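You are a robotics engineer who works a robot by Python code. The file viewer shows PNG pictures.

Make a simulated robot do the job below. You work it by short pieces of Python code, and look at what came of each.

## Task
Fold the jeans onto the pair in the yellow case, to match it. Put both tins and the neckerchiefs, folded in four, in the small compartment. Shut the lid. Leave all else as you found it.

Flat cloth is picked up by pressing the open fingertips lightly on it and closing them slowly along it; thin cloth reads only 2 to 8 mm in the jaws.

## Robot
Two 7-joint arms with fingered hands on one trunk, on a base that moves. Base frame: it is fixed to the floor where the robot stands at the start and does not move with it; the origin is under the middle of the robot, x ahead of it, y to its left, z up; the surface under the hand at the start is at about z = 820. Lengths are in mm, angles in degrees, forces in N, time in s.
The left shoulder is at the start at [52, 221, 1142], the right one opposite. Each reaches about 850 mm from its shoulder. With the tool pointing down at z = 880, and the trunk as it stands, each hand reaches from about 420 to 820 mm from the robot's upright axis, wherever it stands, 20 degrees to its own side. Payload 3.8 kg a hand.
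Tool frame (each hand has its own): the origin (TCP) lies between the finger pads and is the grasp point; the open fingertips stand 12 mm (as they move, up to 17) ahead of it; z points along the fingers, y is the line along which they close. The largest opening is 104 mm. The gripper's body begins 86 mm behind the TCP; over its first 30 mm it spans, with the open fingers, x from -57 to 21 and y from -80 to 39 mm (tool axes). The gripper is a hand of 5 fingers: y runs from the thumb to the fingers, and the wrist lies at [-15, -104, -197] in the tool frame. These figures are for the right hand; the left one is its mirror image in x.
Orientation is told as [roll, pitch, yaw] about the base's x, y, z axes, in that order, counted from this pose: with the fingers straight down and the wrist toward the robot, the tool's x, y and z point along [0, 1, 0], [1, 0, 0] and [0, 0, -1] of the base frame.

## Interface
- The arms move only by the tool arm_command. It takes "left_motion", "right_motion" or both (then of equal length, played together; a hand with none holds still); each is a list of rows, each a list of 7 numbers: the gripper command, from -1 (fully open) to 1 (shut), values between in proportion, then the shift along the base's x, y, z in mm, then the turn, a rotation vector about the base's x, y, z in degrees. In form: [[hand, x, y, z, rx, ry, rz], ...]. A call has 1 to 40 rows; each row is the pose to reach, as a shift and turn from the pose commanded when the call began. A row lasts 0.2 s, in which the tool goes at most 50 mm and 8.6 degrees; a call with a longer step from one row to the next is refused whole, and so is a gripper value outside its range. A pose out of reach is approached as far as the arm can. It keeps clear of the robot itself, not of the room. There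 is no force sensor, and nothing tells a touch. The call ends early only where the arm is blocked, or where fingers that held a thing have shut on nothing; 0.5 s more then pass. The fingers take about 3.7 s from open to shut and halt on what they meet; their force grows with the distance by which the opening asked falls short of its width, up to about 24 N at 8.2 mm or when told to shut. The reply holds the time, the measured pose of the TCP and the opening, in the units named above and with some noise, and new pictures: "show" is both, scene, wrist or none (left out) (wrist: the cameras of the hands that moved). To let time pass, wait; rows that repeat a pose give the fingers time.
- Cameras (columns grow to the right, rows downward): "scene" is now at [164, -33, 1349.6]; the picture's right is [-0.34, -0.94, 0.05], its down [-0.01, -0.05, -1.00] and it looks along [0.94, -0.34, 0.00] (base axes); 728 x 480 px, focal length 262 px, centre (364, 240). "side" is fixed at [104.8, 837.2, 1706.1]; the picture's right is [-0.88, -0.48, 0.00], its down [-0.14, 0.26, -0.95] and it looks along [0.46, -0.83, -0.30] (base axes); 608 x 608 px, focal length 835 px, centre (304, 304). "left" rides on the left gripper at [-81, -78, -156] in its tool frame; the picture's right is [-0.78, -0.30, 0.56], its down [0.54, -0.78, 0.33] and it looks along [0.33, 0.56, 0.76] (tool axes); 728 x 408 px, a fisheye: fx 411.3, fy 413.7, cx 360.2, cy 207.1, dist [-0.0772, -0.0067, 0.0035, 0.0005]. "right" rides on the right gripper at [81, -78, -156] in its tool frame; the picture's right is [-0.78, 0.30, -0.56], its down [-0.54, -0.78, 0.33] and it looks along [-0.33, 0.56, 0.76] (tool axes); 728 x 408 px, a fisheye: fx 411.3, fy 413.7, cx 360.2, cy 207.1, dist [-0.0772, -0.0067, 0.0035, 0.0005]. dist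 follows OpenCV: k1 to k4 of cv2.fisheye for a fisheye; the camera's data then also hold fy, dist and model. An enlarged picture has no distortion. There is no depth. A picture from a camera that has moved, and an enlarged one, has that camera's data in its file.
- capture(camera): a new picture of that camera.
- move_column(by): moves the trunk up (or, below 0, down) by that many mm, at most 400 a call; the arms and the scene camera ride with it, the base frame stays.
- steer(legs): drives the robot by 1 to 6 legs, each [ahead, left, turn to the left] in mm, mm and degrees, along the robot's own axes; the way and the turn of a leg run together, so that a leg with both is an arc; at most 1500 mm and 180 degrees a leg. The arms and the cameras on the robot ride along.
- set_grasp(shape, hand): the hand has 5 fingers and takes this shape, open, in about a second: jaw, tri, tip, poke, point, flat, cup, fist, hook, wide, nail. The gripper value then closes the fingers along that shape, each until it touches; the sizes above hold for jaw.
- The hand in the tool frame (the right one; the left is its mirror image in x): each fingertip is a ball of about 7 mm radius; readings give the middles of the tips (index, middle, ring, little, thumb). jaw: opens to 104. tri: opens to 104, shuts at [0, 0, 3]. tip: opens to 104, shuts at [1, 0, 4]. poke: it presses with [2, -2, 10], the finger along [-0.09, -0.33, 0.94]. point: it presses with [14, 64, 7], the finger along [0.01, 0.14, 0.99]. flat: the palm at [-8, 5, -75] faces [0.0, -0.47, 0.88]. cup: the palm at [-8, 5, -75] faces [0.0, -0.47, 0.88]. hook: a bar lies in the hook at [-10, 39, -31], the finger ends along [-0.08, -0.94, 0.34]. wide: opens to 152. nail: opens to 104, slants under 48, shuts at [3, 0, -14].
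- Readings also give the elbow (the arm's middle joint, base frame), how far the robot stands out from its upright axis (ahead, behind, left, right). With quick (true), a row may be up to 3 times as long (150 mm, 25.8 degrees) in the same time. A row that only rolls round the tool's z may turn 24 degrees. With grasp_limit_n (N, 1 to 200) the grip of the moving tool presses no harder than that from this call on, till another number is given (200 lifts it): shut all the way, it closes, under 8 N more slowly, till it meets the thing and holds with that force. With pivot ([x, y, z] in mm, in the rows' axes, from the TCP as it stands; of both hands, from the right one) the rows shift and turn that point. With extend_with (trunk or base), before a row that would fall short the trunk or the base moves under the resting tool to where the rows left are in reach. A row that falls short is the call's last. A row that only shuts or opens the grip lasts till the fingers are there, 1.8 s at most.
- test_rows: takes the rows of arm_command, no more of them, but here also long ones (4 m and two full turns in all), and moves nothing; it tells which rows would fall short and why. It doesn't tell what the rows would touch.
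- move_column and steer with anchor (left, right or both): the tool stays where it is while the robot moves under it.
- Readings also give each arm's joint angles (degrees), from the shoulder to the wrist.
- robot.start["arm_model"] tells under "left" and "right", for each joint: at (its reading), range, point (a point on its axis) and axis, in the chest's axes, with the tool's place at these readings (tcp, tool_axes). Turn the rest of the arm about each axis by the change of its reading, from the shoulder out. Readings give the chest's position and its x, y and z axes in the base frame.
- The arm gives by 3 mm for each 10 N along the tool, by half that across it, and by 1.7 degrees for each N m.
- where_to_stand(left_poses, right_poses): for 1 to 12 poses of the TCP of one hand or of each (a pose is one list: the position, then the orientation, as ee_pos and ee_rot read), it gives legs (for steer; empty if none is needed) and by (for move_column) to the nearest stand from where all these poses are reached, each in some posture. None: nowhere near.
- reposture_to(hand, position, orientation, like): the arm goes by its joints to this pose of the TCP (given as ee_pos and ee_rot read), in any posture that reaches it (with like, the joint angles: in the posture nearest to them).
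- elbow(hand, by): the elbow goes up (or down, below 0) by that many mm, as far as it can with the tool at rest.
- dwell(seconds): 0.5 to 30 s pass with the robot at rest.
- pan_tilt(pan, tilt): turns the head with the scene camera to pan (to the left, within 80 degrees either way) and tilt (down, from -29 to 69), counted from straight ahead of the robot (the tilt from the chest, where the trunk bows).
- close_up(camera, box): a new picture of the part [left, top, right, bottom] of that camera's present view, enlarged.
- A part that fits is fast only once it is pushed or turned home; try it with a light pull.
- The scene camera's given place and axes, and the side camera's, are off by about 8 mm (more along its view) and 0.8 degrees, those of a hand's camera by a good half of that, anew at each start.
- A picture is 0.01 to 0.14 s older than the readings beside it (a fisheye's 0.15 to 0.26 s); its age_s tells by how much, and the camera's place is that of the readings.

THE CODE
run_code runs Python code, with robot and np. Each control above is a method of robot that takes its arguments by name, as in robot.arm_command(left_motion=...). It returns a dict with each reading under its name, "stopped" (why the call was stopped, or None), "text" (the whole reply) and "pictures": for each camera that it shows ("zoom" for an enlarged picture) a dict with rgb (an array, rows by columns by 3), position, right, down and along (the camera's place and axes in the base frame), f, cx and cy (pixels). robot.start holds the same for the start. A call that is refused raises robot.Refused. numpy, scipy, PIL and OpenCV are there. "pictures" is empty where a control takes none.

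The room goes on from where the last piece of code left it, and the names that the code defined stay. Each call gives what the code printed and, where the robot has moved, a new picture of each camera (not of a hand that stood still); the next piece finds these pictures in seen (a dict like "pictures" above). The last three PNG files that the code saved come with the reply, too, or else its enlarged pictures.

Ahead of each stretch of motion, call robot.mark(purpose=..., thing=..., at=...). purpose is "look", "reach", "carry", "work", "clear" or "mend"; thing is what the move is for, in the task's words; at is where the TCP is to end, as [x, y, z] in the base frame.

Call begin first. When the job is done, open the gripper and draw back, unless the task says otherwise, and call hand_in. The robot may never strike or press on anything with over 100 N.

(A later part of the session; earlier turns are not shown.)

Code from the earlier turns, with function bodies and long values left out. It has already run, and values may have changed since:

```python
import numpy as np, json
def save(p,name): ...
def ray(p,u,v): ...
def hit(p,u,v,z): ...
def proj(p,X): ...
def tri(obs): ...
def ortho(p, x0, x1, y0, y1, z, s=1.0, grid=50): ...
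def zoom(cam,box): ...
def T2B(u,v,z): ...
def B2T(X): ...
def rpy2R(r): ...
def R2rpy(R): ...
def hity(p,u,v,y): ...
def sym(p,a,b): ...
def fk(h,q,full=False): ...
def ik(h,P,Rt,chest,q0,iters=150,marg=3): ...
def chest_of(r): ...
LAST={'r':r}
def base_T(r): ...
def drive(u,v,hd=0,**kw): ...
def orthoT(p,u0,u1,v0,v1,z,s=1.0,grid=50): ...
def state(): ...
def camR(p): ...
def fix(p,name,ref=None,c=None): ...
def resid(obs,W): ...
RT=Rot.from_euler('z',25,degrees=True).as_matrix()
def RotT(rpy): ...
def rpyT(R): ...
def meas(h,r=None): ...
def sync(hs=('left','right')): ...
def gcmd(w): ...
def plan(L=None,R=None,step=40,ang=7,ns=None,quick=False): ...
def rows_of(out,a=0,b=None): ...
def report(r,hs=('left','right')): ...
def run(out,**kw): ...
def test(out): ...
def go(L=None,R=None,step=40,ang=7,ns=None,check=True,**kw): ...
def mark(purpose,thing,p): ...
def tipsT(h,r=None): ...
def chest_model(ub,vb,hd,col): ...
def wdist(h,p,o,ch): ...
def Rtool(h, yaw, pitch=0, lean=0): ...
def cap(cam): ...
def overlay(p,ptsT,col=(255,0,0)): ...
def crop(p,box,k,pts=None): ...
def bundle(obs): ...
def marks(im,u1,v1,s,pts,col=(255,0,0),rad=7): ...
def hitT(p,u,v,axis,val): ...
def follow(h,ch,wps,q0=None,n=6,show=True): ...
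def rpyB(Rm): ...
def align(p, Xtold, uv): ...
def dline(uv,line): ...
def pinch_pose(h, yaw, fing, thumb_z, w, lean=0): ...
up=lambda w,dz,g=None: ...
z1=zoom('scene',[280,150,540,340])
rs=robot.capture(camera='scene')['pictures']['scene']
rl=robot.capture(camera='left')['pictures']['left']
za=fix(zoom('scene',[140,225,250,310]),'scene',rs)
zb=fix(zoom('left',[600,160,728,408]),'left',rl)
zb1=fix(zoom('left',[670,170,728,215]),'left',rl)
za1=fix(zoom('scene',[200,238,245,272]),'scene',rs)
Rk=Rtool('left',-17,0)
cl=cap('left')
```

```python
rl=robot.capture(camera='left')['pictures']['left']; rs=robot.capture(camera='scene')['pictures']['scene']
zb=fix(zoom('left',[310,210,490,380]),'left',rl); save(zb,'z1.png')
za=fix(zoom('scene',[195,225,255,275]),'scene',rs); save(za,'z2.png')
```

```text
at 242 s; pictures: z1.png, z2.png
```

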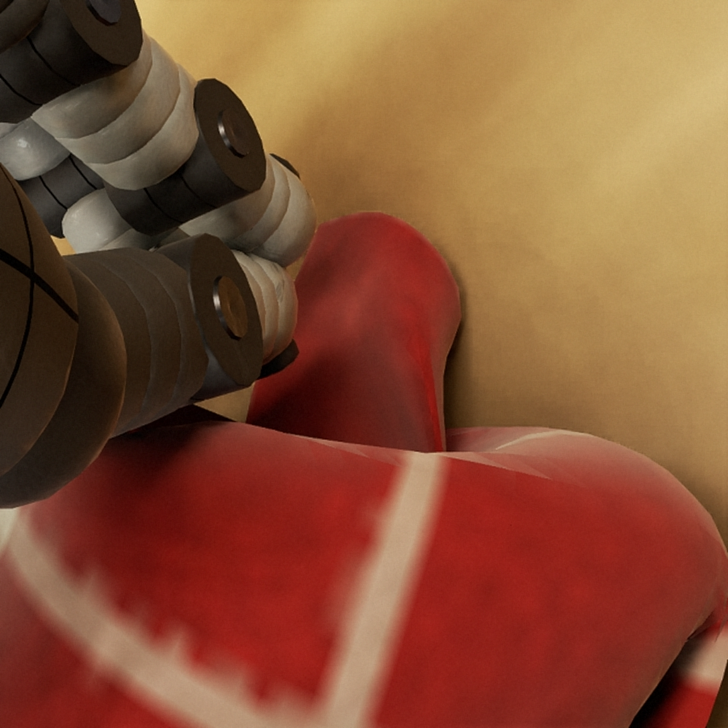

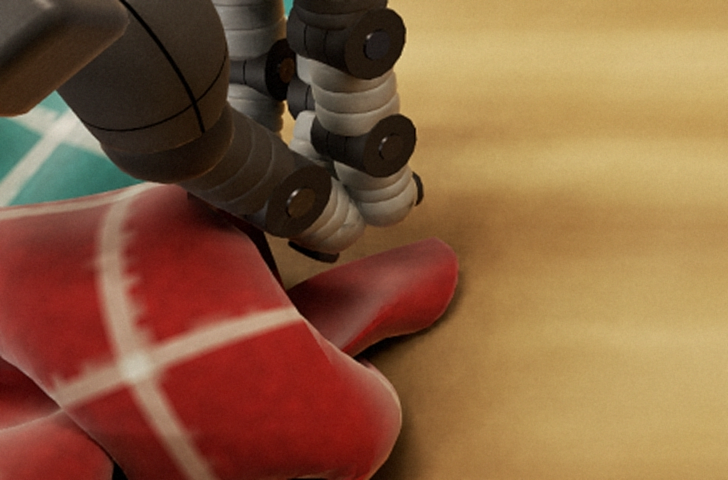

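```python
mark('mend','red neckerchief',(548,872,832))
r=go(L=[((556,868,895),Rtool('left',-22,0),64)],ns=[8])
rl=robot.capture(camera='left')['pictures']['left']; rs=robot.capture(camera='scene')['pictures']['scene']
zb=fix(zoom('left',[330,230,530,408]),'left',rl); save(zb,'z1.png')
za=fix(zoom('scene',[195,230,255,280]),'scene',rs); save(za,'z2.png')
save(marks(orthoT(zb,470,640,780,960,825,3.2,25),640,960,3.2,tipsT('left')),'o1.png')
```

```text
test 8 rows: every row is in reach
t 244.7 rows 8
left T [556.6 868.  895. ] rpy [ -0.1  -0.2 -21.7] err [0.6 0.  0. ] w 57.0 elbow [ 183.3 1084.  1148.8] q [ 114   82 -115  118   76  -44   19]
at 245 s; pictures: scene, left, side, z1.png, z2.png, o1.png
```

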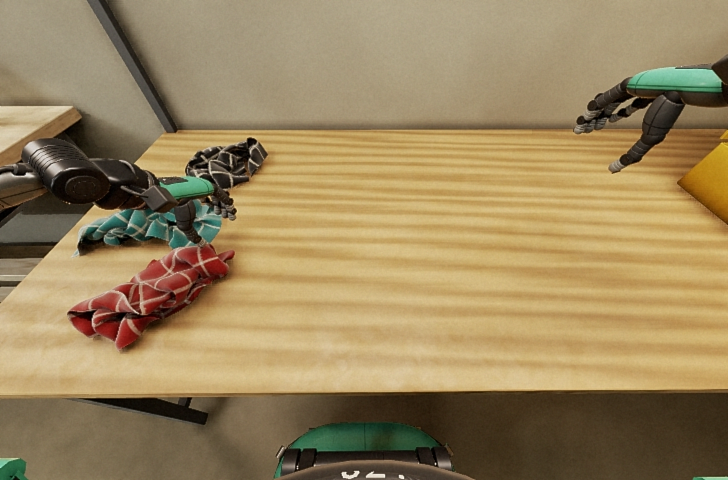

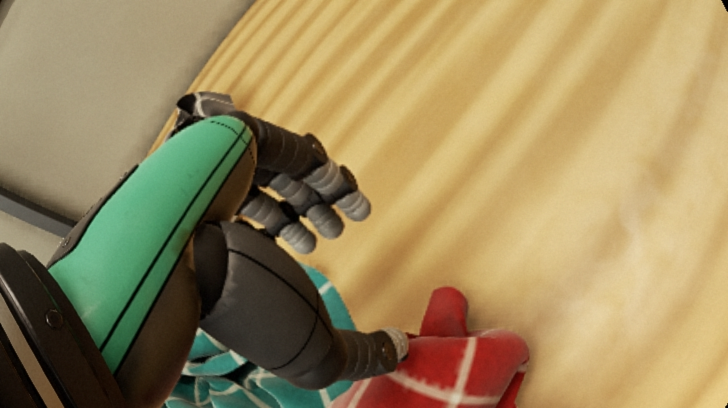

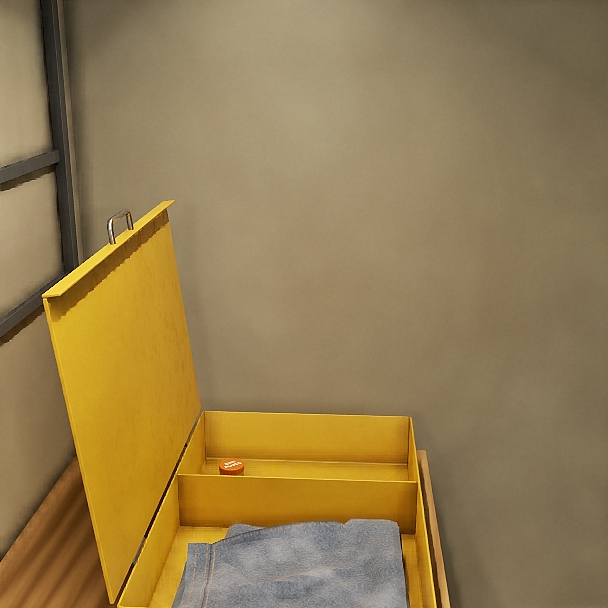

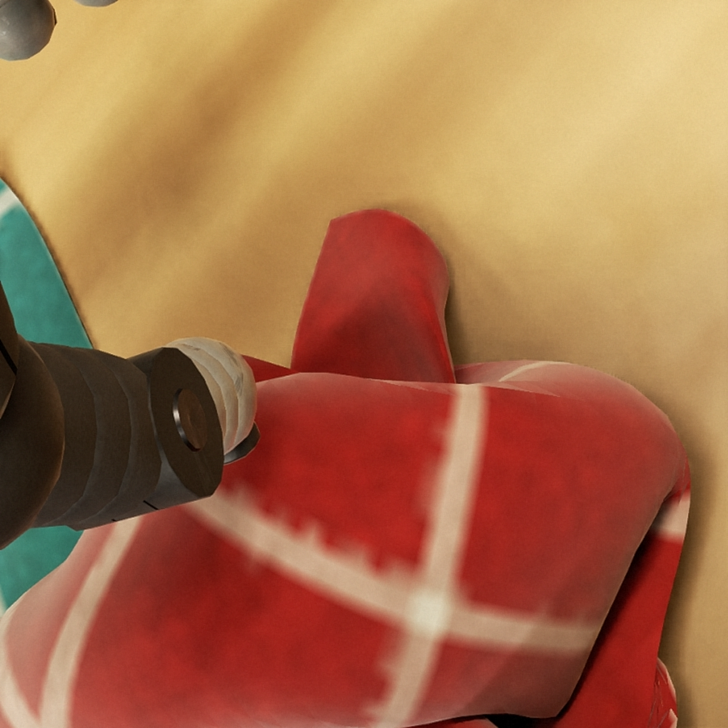

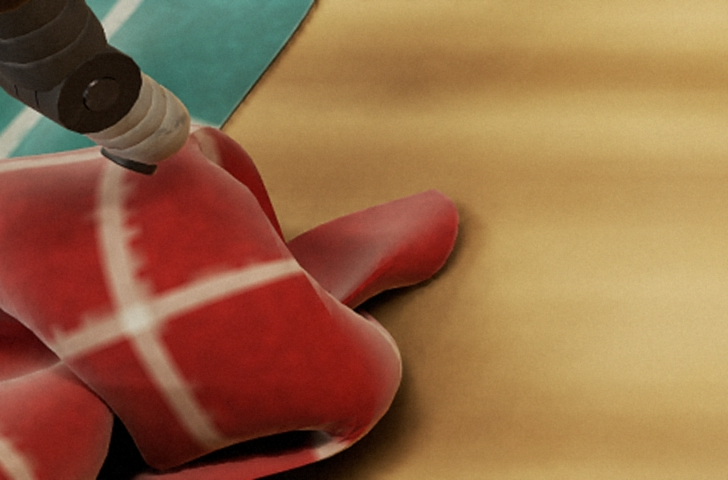

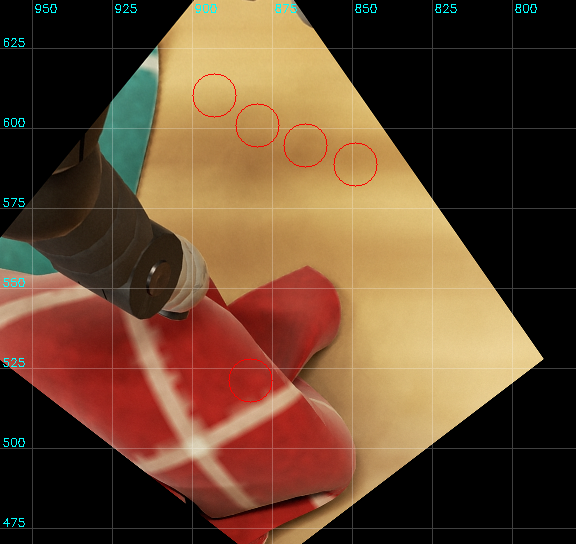

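```python
Rk=Rtool('left',-40,0)
r=go(L=[((568,849,865),Rk,56),((566,850,843),Rk,56),((546,867,840),Rk,56),((542,870.5,830.5),Rk,56)],ns=[3,2,3,2])
z1=zoom('left',[280,180,500,400]); save(z1,'z1.png')
r=go(L=[((524,885.5,830.5),None,0),(None,None,0)],ns=[11,1],grasp_limit_n=15)
z2=zoom('left',[280,180,500,400]); save(z2,'z2.png')
```

```text
test 10 rows: every row is in reach
t 247.3 rows 10
left T [542.4 869.9 834.9] rpy [  0.1   0.2 -39.8] err [ 0.4 -0.6  4.4] w 55.2 elbow [ 191.6 1082.4 1138.9] q [ 105   81 -116  111   93  -36  -15]
test 12 rows: every row is in reach
t 250.6 rows 12
left T [523.5 885.4 833.6] rpy [  0.    0.  -39.9] err [-0.5 -0.1  3.1] w 4.3 elbow [ 167.  1087.2 1136. ] q [ 104   86 -115  113   94  -36  -18]
at 251 s; pictures: scene, left, side, z1.png, z2.png
```

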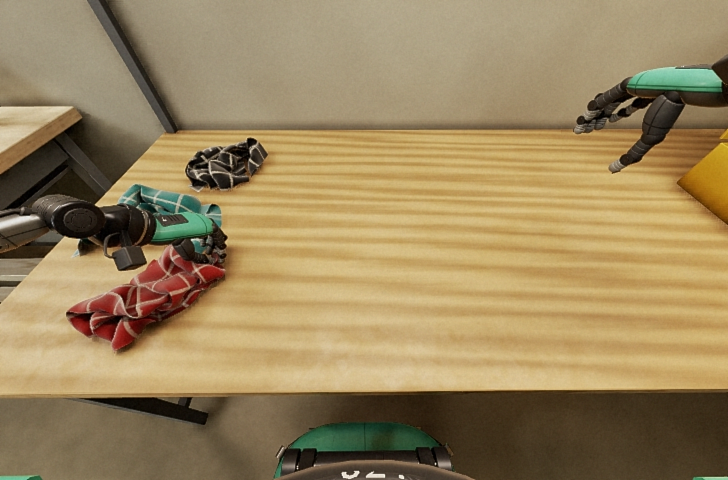

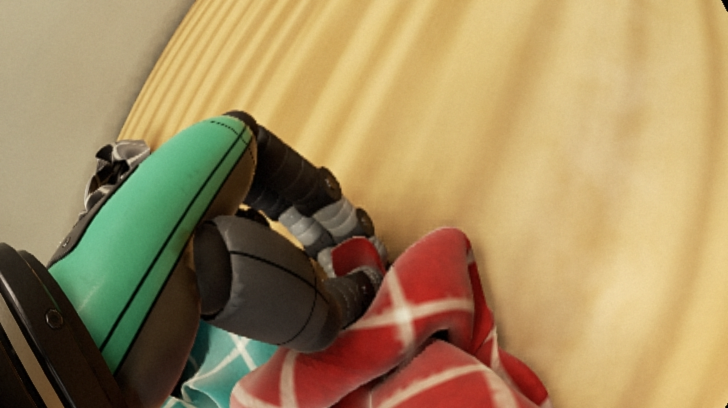

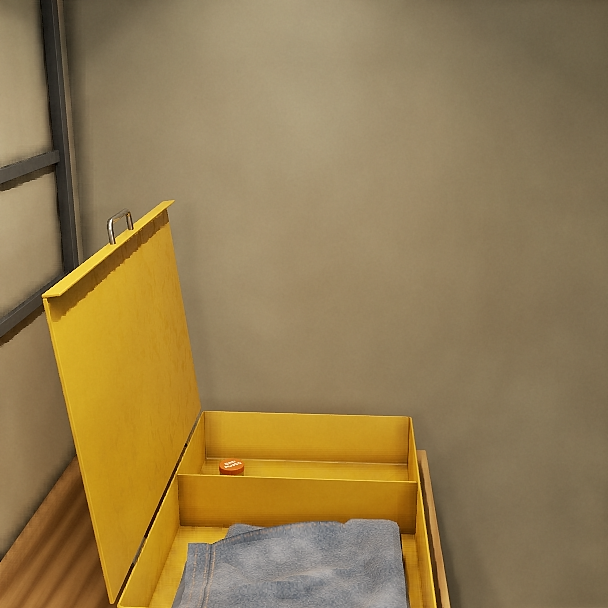

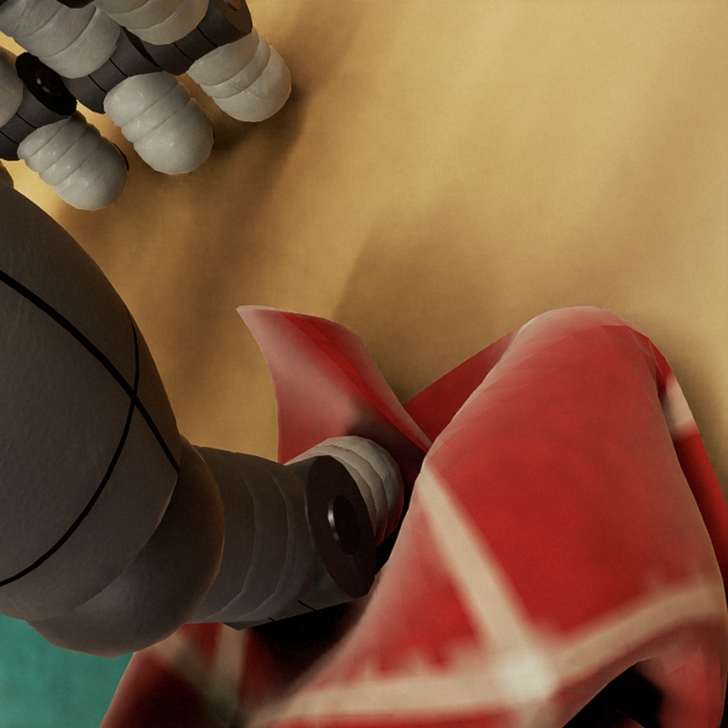

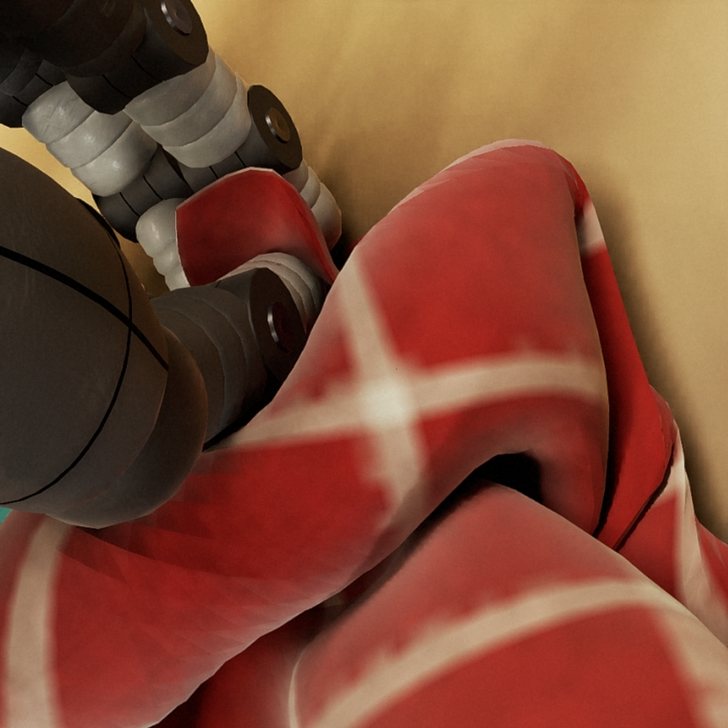

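```python
mark('work','red neckerchief',(620,680,1430))
r=go(L=[((526,882,865),None,0),((535,860,980),Rtool('left',-34,-8),0),((570,780,1200),Rtool('left',-22,-25),0),((620,680,1430),Rtool('left',-12,-45),0)],step=[12,28,36,36])
```

```text
test 23 rows: every row is in reach
t 255.8 rows 23
left T [ 620.4  679.9 1430.4] rpy [ -0.3 -45.  -11.7] err [ 0.4 -0.1  0.4] w 3.4 elbow [ 270.8  976.  1319. ] q [147  43 -88  94  71 -62  51]
at 256 s; pictures: scene, left, side
```

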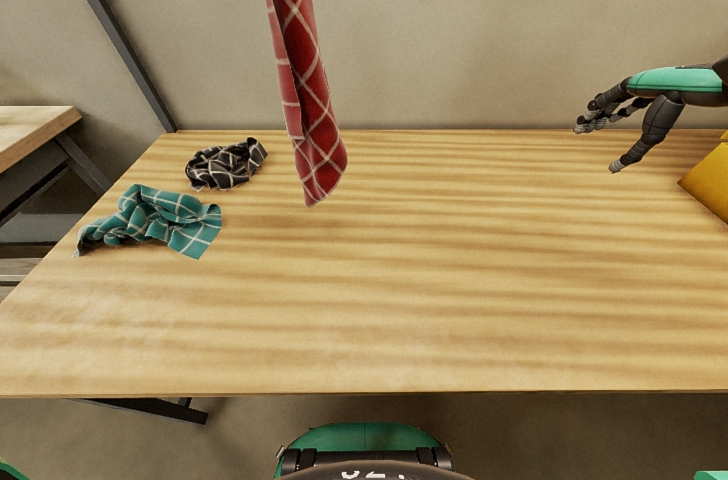

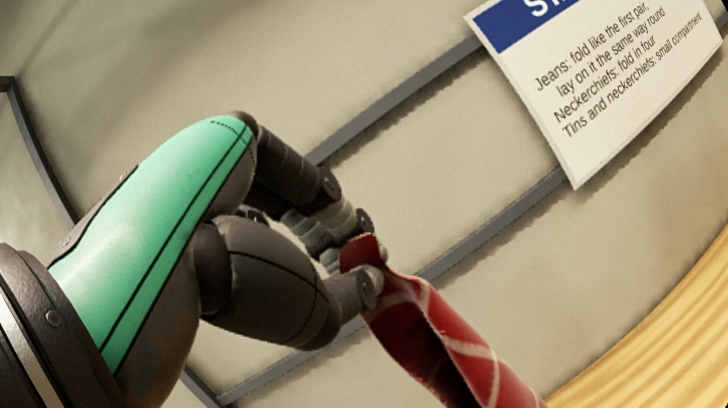

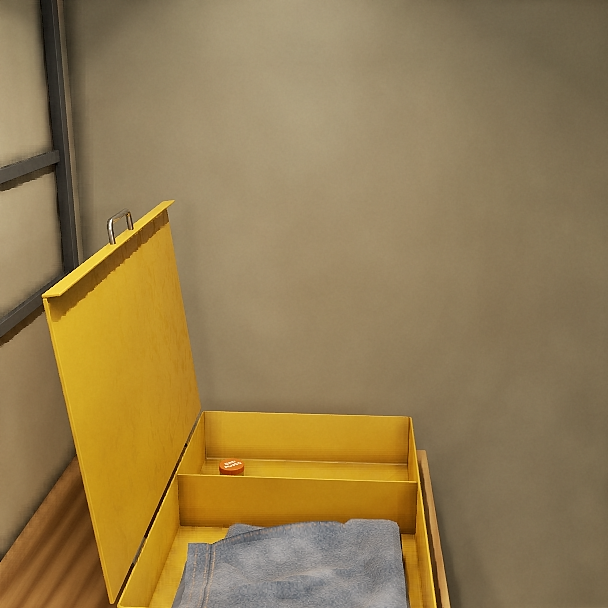

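```python
rs=robot.capture(camera='scene')['pictures']['scene']; rl=robot.capture(camera='left')['pictures']['left']
za=fix(zoom('scene',[240,0,390,215]),'scene',rs); save(za,'z1.png')
za2=fix(zoom('scene',[270,95,360,185]),'scene',rs); save(za2,'z2.png')
zb=fix(zoom('left',[320,210,560,408]),'left',rl); save(zb,'z3.png')
```

```text
at 260 s; pictures: z1.png, z2.png, z3.png
```

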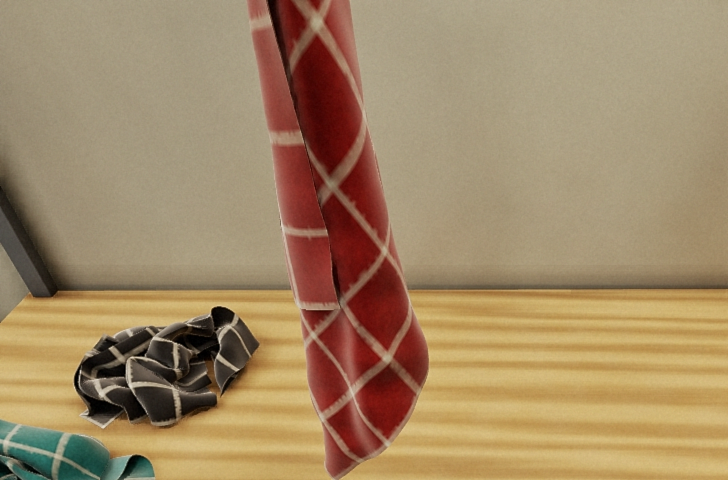

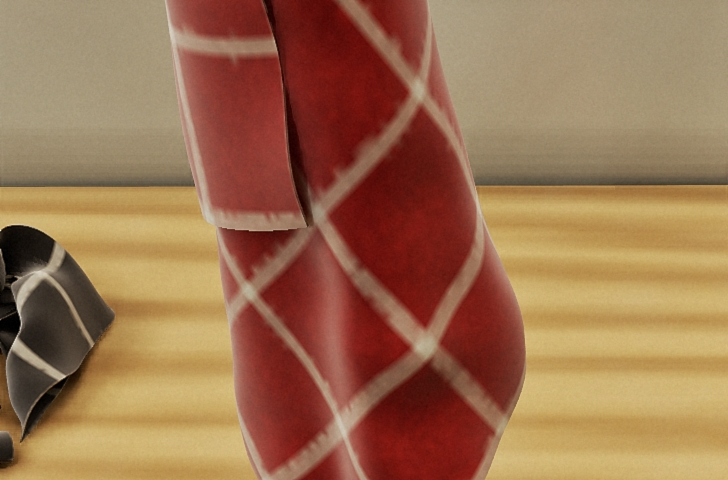

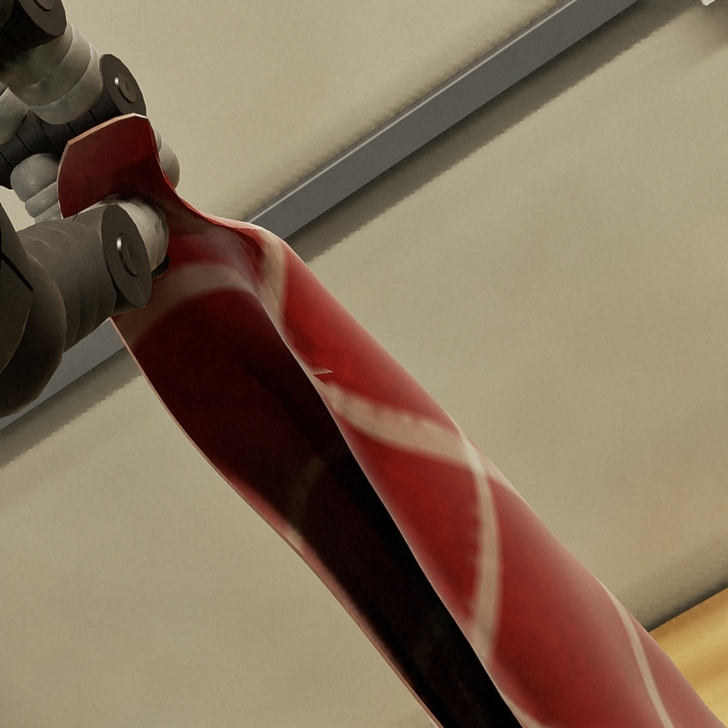

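```python
def Raxes(z,x):
    z=np.array(z,float);z/=np.linalg.norm(z);x=np.array(x,float);x-=z*(x@z);x/=np.linalg.norm(x)
    return RT@np.stack([x,np.cross(z,x),z],1)
print([hitT(za2,312,225,0,u).round() for u in(590,610,630)],hitT(za,333,479,0,640))
Rg=Raxes((0.42,0.9,-0.15),(0,0,1))
mark('reach','red neckerchief corner',(600,690,1050))
r=go(R=[((560,400,1065),Raxes((0.45,0.6,-0.65),(0,0.5,1)),56),((560,585,1065),Rg,44)],step=[40,32])
rs=robot.capture(camera='scene')['pictures']['scene']; rr_=robot.capture(camera='right')['pictures']['right']
za2=fix(zoom('scene',[270,80,400,185]),'scene',rs); save(za2,'z1.png')
```

```text
[array([ 590.,  666., 1067.]), array([ 610.,  671., 1056.]), array([ 630.,  675., 1045.])] [640.  719.8 850.9]
test 14 rows: every row is in reach
t 263.3 rows 14
right T [ 559.7  585.4 1065.5] rpy [ 81.3   0.  -25. ] err [-0.3  0.4  0.5] w 43.7 elbow [ 293.3  134.7 1061.1] q [ 70  55 -76 137  -5 -53 163]
at 264 s; pictures: scene, right, side, z1.png
```

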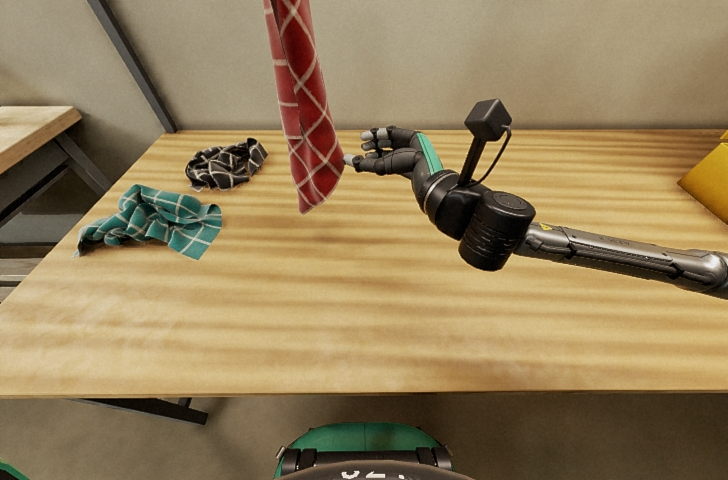

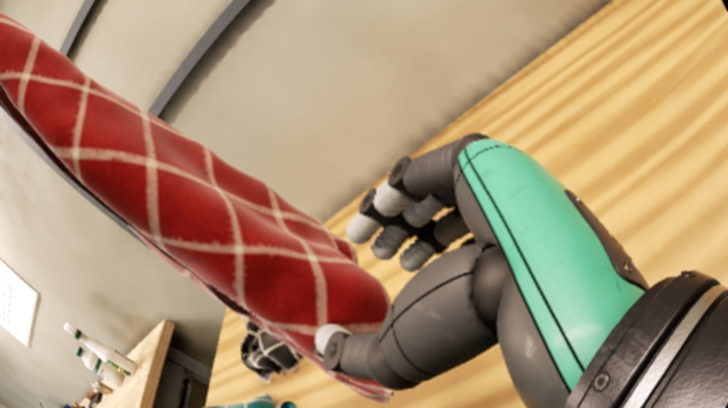

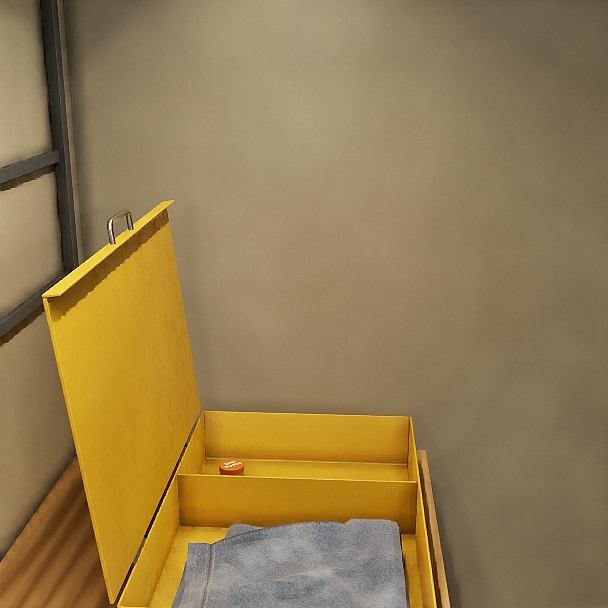

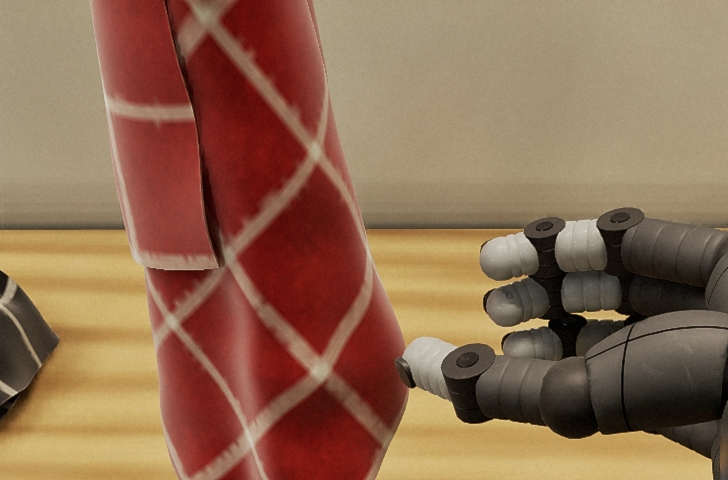

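```python
zd=fix(zoom('right',[110,170,340,370]),'right',rr_); save(zd,'z1.png')
rs=robot.capture(camera='scene')['pictures']['scene']
za2=fix(zoom('scene',[270,80,400,185]),'scene',rs); save(overlay(za2,tipsT('right')),'z2.png')
```

```text
at 264 s; pictures: z1.png, z2.png
```

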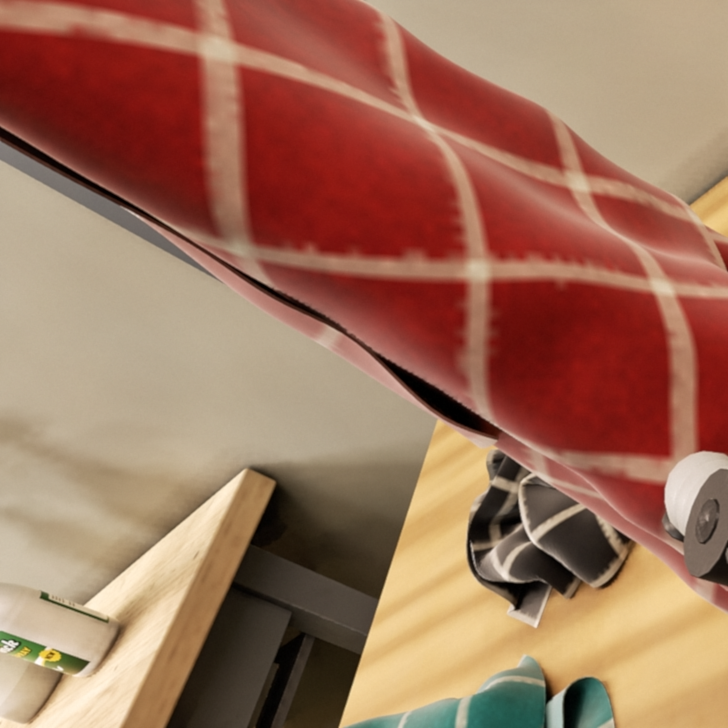

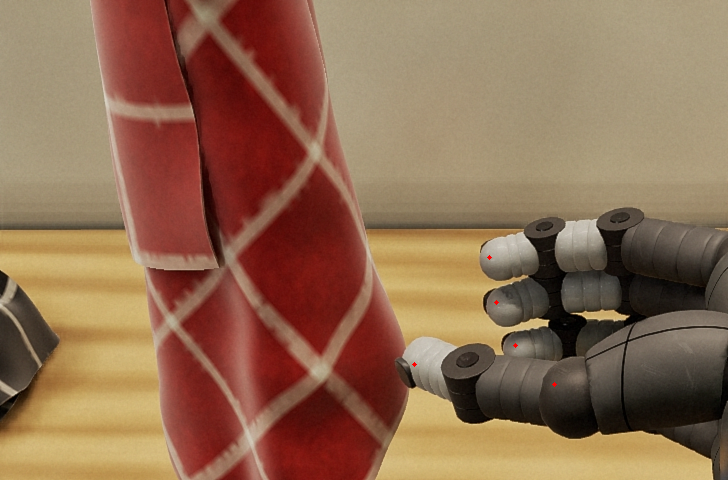

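```python
mark('look','red neckerchief edge',(560,585,1065))
r=robot.pan_tilt(pan=8,tilt=12); LAST['r']=r
rs=robot.capture(camera='scene')['pictures']['scene']; rl=robot.capture(camera='left')['pictures']['left']
za=fix(zoom('scene',[270,20,400,200]),'scene',rs); save(za,'z1.png')
zb=fix(zoom('left',[320,210,560,408]),'left',rl); save(zb,'z2.png')
```

```text
at 265 s; pictures: scene, side, z1.png, z2.png
```

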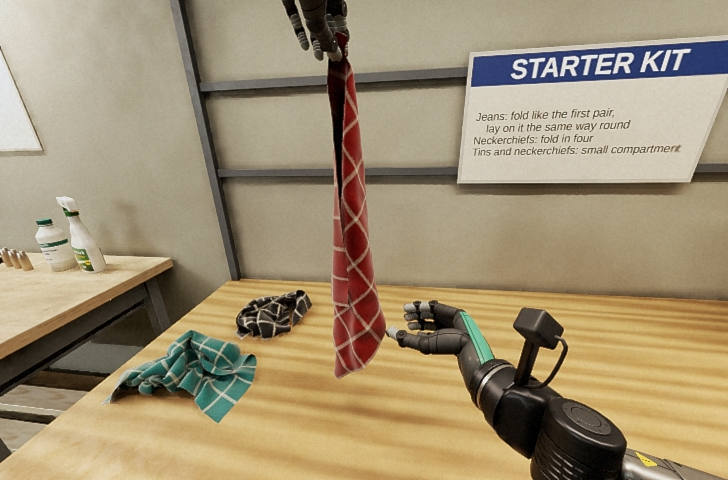

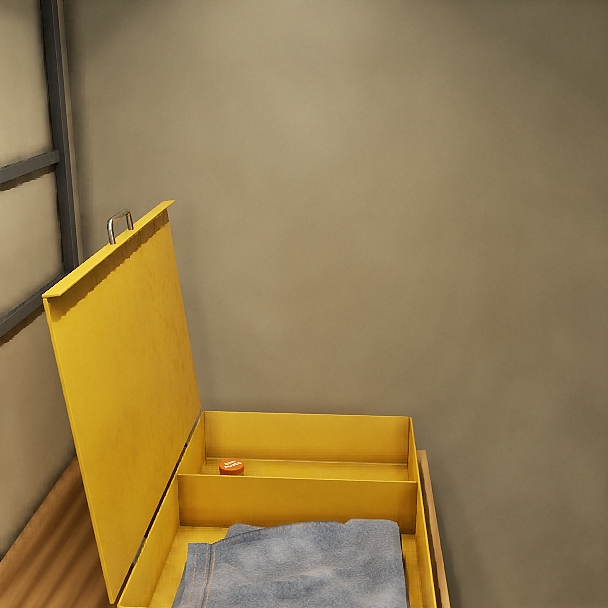

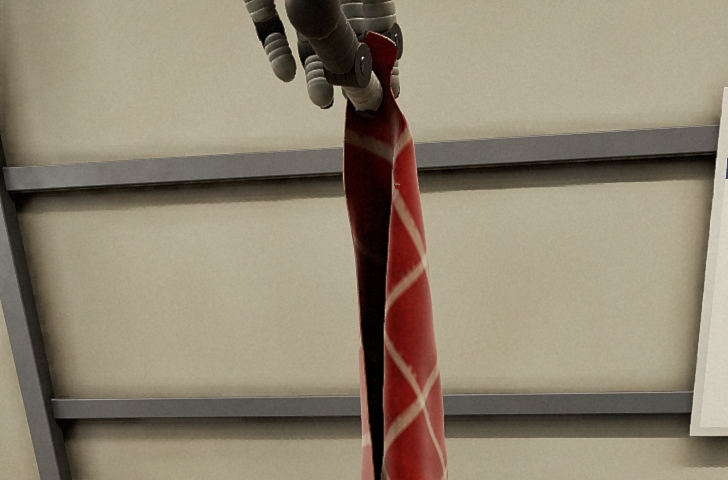

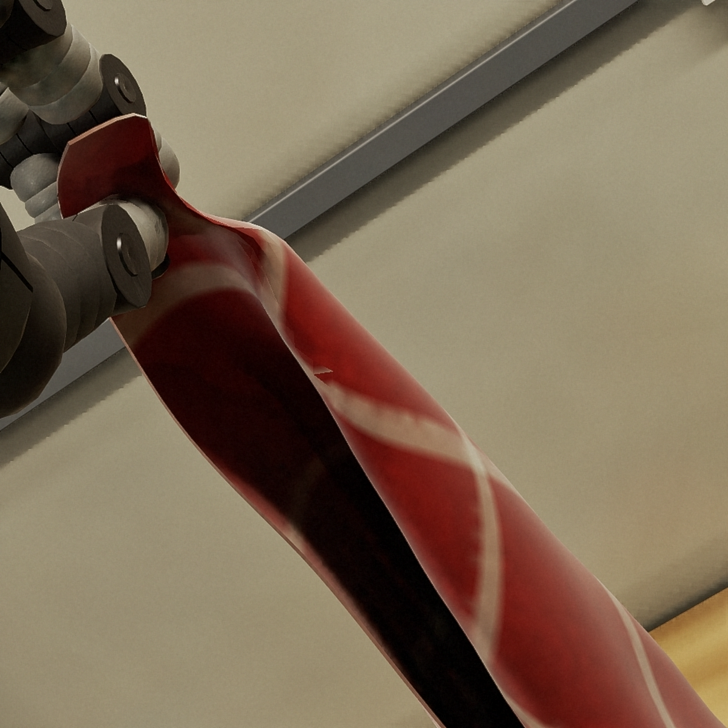

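```python
def curve3d(pa,la,pb,lb,u0=560,u1=700):
    lb=np.array(lb,float); out=[]
    for uv in la:
        best=min(((dline(proj(pb,T2B(*hitT(pa,*uv,0,u)))[0],lb),u) for u in np.arange(u0,u1,.5)))
        out.append(np.r_[hitT(pa,*uv,0,best[1]),best[0]])
    return np.array(out)
za3=align(za,tipsT('left')[4],(368,97))
print(curve3d(za3,[(345,130),(345,170),(352,230),(358,290),(363,350),(368,400)],zb,[(113,320),(160,400),(215,470),(295,545),(370,640),(437,728)]))
print(curve3d(za3,[(393,150),(392,220),(386,300),(384,380),(383,430)],zb,[(258,292),(310,375),(370,480),(430,580),(480,660),(522,728)]))
print('corner',B2T(tri([(za2,218,267),(zd,497,438)])[0]),tri([(za2,218,267),(zd,497,438)])[1],'stripe',B2T(tri([(za2,194,112),(zd,340,332)])[0]))
print('body crossing',B2T(tri([(za2,316,152),(zd,480,268)])[0]),tri([(za2,316,152),(zd,480,268)])[1])
```

```text
shift [-0.5  3.5 -1. ]
[[ 576.   681.8 1403.2    0. ]
 [ 593.5  687.5 1391.1    0.2]
 [ 604.5  688.6 1366.8    0.2]
 [ 587.   683.1 1338.     1.9]
 [ 616.   689.5 1309.2   15.5]
 [ 645.5  695.6 1280.    27.5]]
[[ 617.   668.3 1403.2    0.6]
 [ 630.5  673.1 1374.     0.1]
 [ 623.   676.8 1334.4    0.1]
 [ 631.5  682.  1292.3    0. ]
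 [ 652.   688.8 1261.3    3.8]]
corner [ 577.8  666.8 1073. ] [0.5, 0.5] stripe [ 582.1  666.4 1118.5]
body crossing [ 584.8  631.3 1106.7] [0.2, 0.2]
at 265 s; pictures: none, as the robot has not moved
```

```python
Rg=Raxes((0.5,0.86,0.0),(0,0,1))
mark('reach','red neckerchief edge',(595,672,1325))
out=plan(L=[((620,680,1430),Rtool('left',8,-45),0)],R=[((572,622,1322),Rg,36)],step=30)
if test(out): r=run(out)
```

```text
test 9 rows: every row is in reach
t 267.2 rows 9
left T [ 620.1  680.2 1430.6] rpy [ -0.1 -44.9   8.1] err [0.1 0.2 0.6] w 3.4 elbow [ 275.2  930.9 1352. ] q [152  32 -93  92  61 -80  66]
right T [ 571.9  623.5 1322.4] rpy [ 89.8  -0.2 -30.1] err [-0.1  1.5  0.4] w 36.6 elbow [ 382.3  225.6 1135. ] q [ 93  31 -53 124  25 -75 148]
at 267 s; pictures: scene, right, left, side
```

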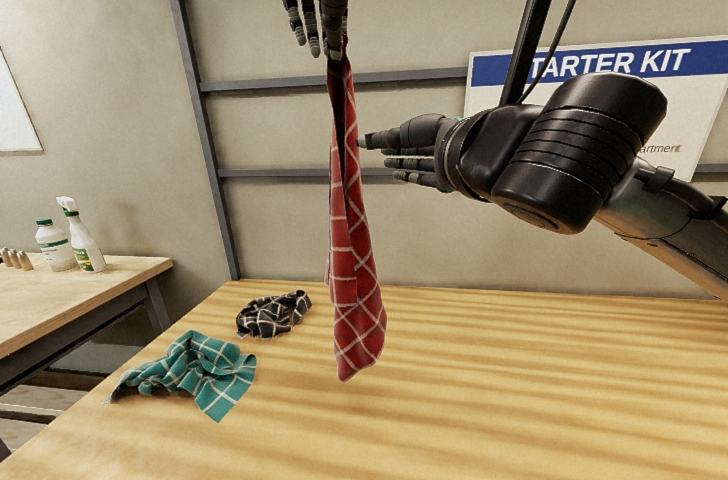

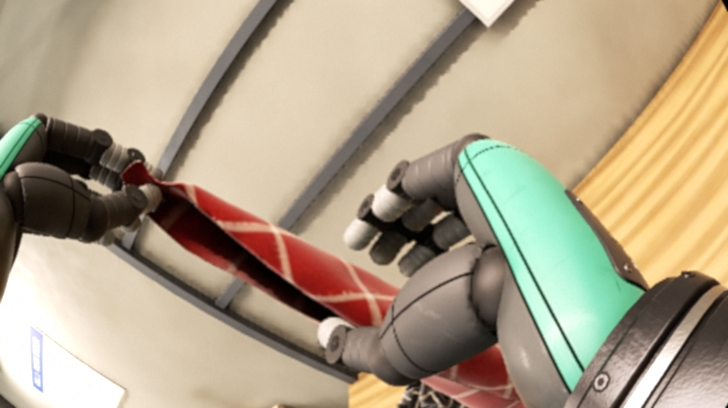

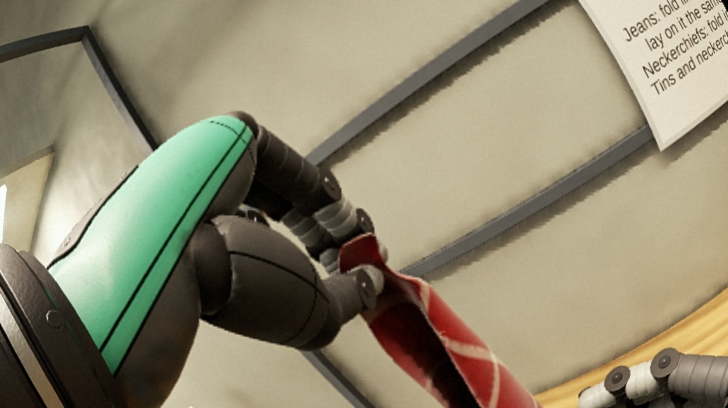

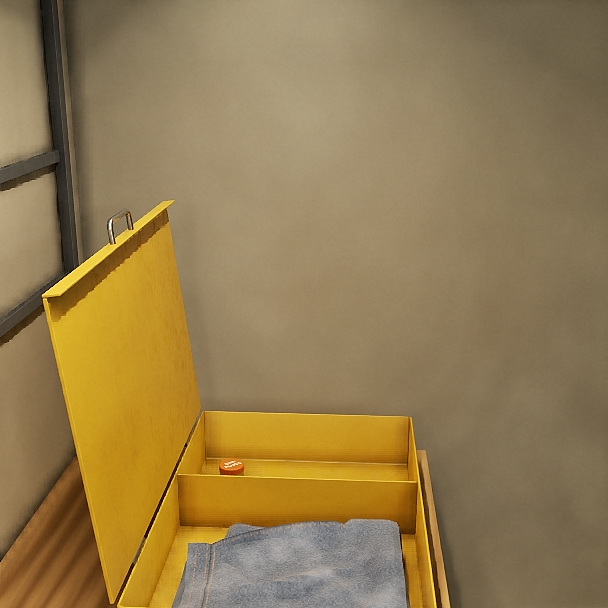

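```python
print(state())
ps=cap('scene'); pr=cap('right'); pl=cap('left'); pd=cap('side')
save(ps,'s.png'); save(pr,'r.png'); save(pd,'d.png')
```

```text
{'stopped': None, 'text': "time: 267.2\nleft_ee_pos: [274.5, 878.5, 1430.6]\nleft_ee_rot: [-0.1, -44.9, 33.1]\nleft_width: 3.4\nleft_shape: jaw\nleft_fingertips: [[-6.0, 6.6, 3.9], [10.3, 5.4, 1.3], [28.0, 3.8, 0.1], [43.2, 5.2, -12.5], [0.0, -4.0, 1.5]]\nleft_joint angles: [151.6, 32.5, -93.2, 91.6, 61.0, -79.8, 65.7]\nleft_elbow: [-144.0, 960.0, 1352.0]\nright_ee_pos: [254.8, 806.8, 1322.4]\nright_ee_rot: [89.8, -0.2, -5.1]\nright_width: 36.6\nright_shape: jaw\nright_fingertips: [[5.9, 25.6, 3.9], [-10.9, 26.5, 4.6], [-27.1, 26.0, -0.7], [-43.5, 27.6, -12.6], [0.7, -26.0, 3.2]]\nright_joint angles: [92.7, 31.4, -53.3, 124.1, 25.1, -75.3, 148.2]\nright_elbow: [251.1, 366.0, 1135.0]\nleft joints allow a turn about the tool's z of: [120.0, -90.0]\nright joints allow a turn about the tool's z of: [70.0, -90.0]\ntrunk travel left (down, up): [-222.0, 235.0]\nrobot x, y, heading: [-184.0, 552.7, 25.2]\nstands out: [580.0, 370.0, 420.0, 420.0]\nchest position: [-171.8, 556.6, 1148.8]\nchest axes: [[0.8949, 0.4221, -0.145], [-0.4266, 0.9045, 0.0001], [0.1312, 0.0618, 0.9894]]\nhead pan, tilt: [7.9, 12.0]", 'time': 267.2, 'left_ee_pos': [274.5, 878.5, 1430.6], 'left_ee_rot': [-0.1, -44.9, 33.1], 'left_width': 3.4, 'left_shape': 'jaw', 'left_fingertips': [[-6.0, 6.6, 3.9], [10.3, 5.4, 1.3], [28.0, 3.8, 0.1], [43.2, 5.2, -12.5], [0.0, -4.0, 1.5]], 'left_joint angles': [151.6, 32.5, -93.2, 91.6, 61.0, -79.8, 65.7], 'left_elbow': [-144.0, 960.0, 1352.0], 'right_ee_pos': [254.8, 806.8, 1322.4], 'right_ee_rot': [89.8, -0.2, -5.1], 'right_width': 36.6, 'right_shape': 'jaw', 'right_fingertips': [[5.9, 25.6, 3.9], [-10.9, 26.5, 4.6],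 [-27.1, 26.0, -0.7], [-43.5, 27.6, -12.6], [0.7, -26.0, 3.2]], 'right_joint angles': [92.7, 31.4, -53.3, 124.1, 25.1, -75.3, 148.2], 'right_elbow': [251.1, 366.0, 1135.0], "left joints allow a turn about the tool's z of": [120.0, -90.0], "right joints allow a turn about the tool's z of": [70.0, -90.0], 'trunk travel left (down, up)': [-222.0, 235.0], 'robot x, y, heading': [-184.0, 552.7, 25.2], 'stands out': [580.0, 370.0, 420.0, 420.0], 'chest position': [-171.8, 556.6, 1148.8], 'chest axes': [[0.8949, 0.4221, -0.145], [-0.4266, 0.9045, 0.0001], [0.1312, 0.0618, 0.9894]], 'head pan, tilt': [7.9, 12.0], 'pictures': {}}
at 267 s; pictures: s.png, r.png, d.png
```

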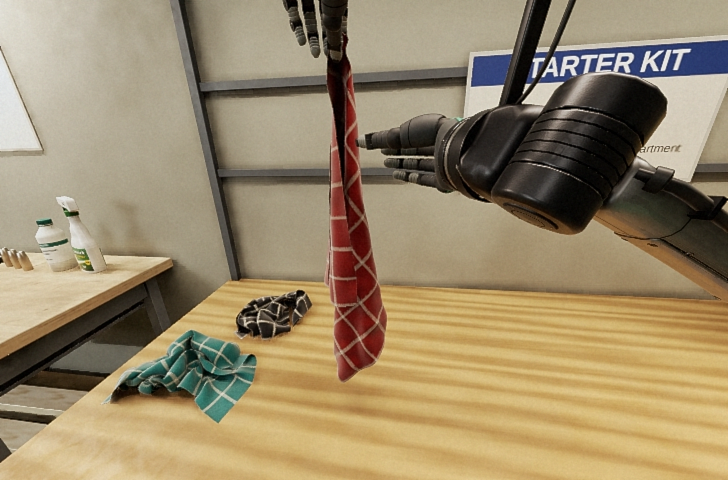

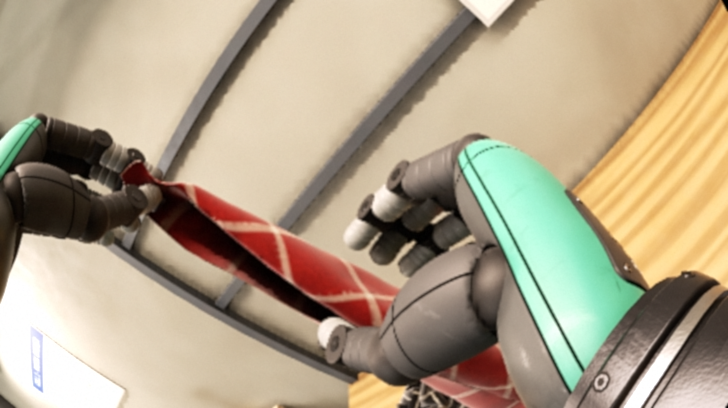

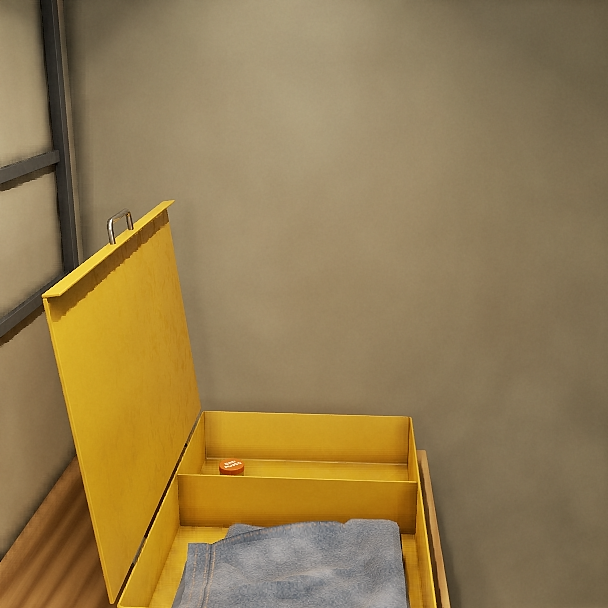

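```python
z1=zoom('scene',[290,20,420,200]); save(z1,'z1.png')
z2=zoom('scene',[290,200,420,400]); save(z2,'z2.png')
z3=zoom('right',[100,130,420,380]); save(z3,'z3.png')
print(z1['rgb'].shape,z2['rgb'].shape,z3['rgb'].shape)
print({k:v for k,v in z3.items() if k!='rgb'})
```

```text
(480, 728, 3) (480, 728, 3) (728, 728, 3)
{'position': array([ 163. ,  658.4, 1404.4]), 'right': array([ 0.2, -0.6, -0.8]), 'down': array([-0.7,  0.4, -0.5]), 'along': array([ 0.6,  0.7, -0.3]), 'f': 716.5, 'cx': 614.2, 'cy': 243.7, 'age_s': 0.23}
at 267 s; pictures: z1.png, z2.png, z3.png
```

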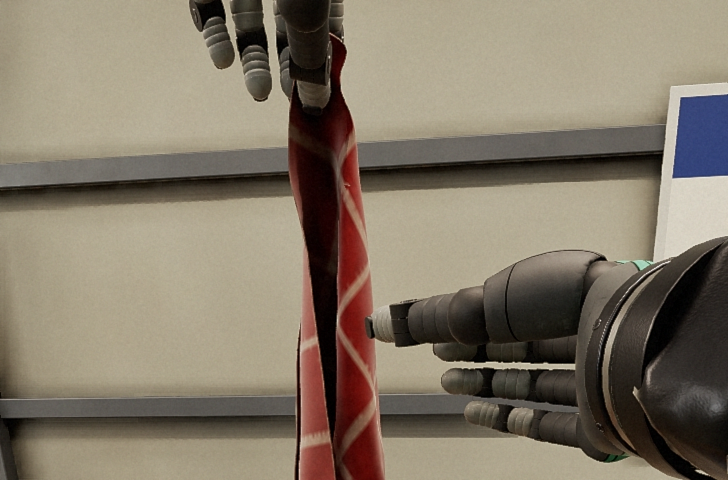

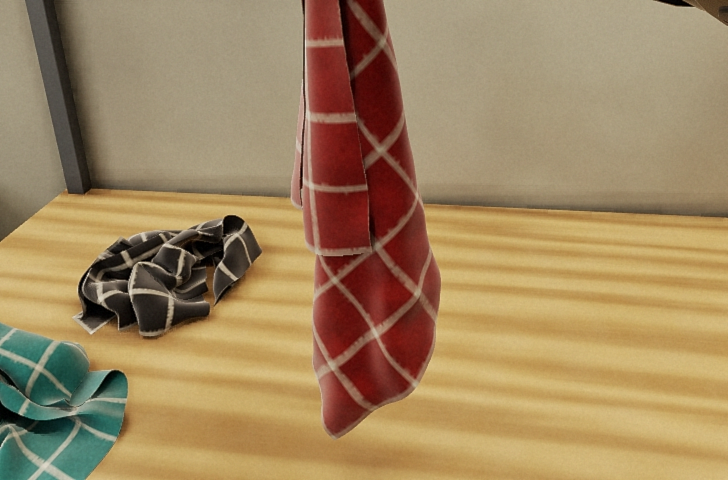

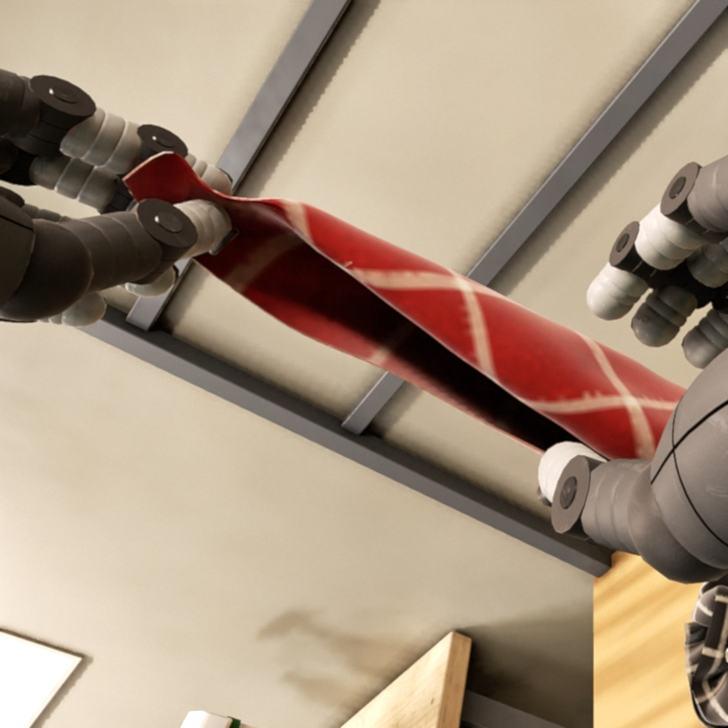

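```python
la=[(296,82),(289,130),(291,170),(300,215),(308,260),(314,310),(320,360)]
lb=[(195,258),(250,297),(300,332),(350,358),(400,378),(450,403),(540,452),(640,505)]
print(curve3d(z1,la,z3,lb).round(1))
la2=[(352,120),(340,165),(338,220),(338,280),(336,330),(335,380)]
lb2=[(275,208),(300,235),(340,265),(400,312),(450,353),(500,388),(560,425),(610,462)]
print(curve3d(z1,la2,z3,lb2).round(1))
print(tipsT('left').round(1)); print(tipsT('right').round(1))
```

```text
[[ 601.5  683.5 1418.8    0.1]
 [ 604.5  688.9 1401.2    0.3]
 [ 602.5  688.5 1384.6    0.3]
 [ 600.   684.8 1365.4    0.2]
 [ 598.5  681.7 1345.7    0. ]
 [ 596.5  679.6 1323.2    0.4]
 [ 594.   677.2 1300.     0.3]]
[[ 603.   658.8 1403.2    0.1]
 [ 610.5  666.6 1387.2    0.3]
 [ 606.   667.7 1363.3    0.1]
 [ 601.   667.9 1336.6    0.2]
 [ 602.   670.2 1313.8    0.3]
 [ 600.5  671.5 1289.9    0.2]]
[[ 628.2  675.3 1432.5]
 [ 623.3  691.  1433.5]
 [ 618.9  708.3 1433.2]
 [ 608.9  722.3 1443.1]
 [ 618.3  679.9 1426.7]]
[[ 596.   614.1 1328.4]
 [ 597.1  614.2 1311.6]
 [ 594.1  609.8 1295.4]
 [ 589.5  598.6 1279. ]
 [ 551.   639.3 1323. ]]
at 267 s; pictures: none, as the robot has not moved
```

```python
rs=robot.capture(camera='scene')['pictures']['scene']; rr=robot.capture(camera='right')['pictures']['right']
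Z1=fix(z1,'scene',rs); Z2=fix(z2,'scene',rs); Z3=fix(z3,'right',rr)
tl=tipsT('left'); tr=tipsT('right')
save(overlay(Z1,np.vstack([tl,tr]),(0,255,0)),'z1.png'); save(overlay(Z3,np.vstack([tl,tr]),(0,255,0)),'z3.png')
print(curve3d(Z1,la,Z3,lb).round(1)); print(curve3d(Z1,la2,Z3,lb2).round(1))
for uv in [(335,470)]: print(hitT(Z1,*uv,0,590))
for uv in [(340,0),(347,60),(357,120),(366,185),(370,251),(315,254)]: print(uv,hitT(Z2,*uv,0,590).round(),hitT(Z2,*uv,0,575).round())
```

```text
[[ 600.   680.9 1428.3   13.4]
 [ 606.   687.3 1410.8    0.1]
 [ 602.   686.5 1393.2    0.4]
 [ 598.   682.4 1372.9    0.1]
 [ 598.   679.7 1352.8    0.4]
 [ 596.5  677.7 1329.4    0.4]
 [ 594.   675.5 1305.2    0.1]]
[[ 605.5  656.1 1413.1    0.1]
 [ 610.   663.7 1395.6    0.3]
 [ 607.   665.3 1371.2    0. ]
 [ 601.   665.5 1343.3    0.2]
 [ 602.   667.9 1319.6    0.2]
 [ 601.5  669.7 1294.7    0.1]]
[ 590.   669.6 1248.9]
(340, 0) [ 590.  669. 1243.] [ 575.  665. 1247.]
(347, 60) [ 590.  666. 1206.] [ 575.  663. 1210.]
(357, 120) [ 590.  661. 1166.] [ 575.  658. 1172.]
(366, 185) [ 590.  657. 1119.] [ 575.  654. 1127.]
(370, 251) [ 590.  656. 1067.] [ 575.  654. 1078.]
(315, 254) [ 590.  696. 1062.] [ 575.  691. 1073.]
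at 267 s; pictures: z1.png, z3.png
```

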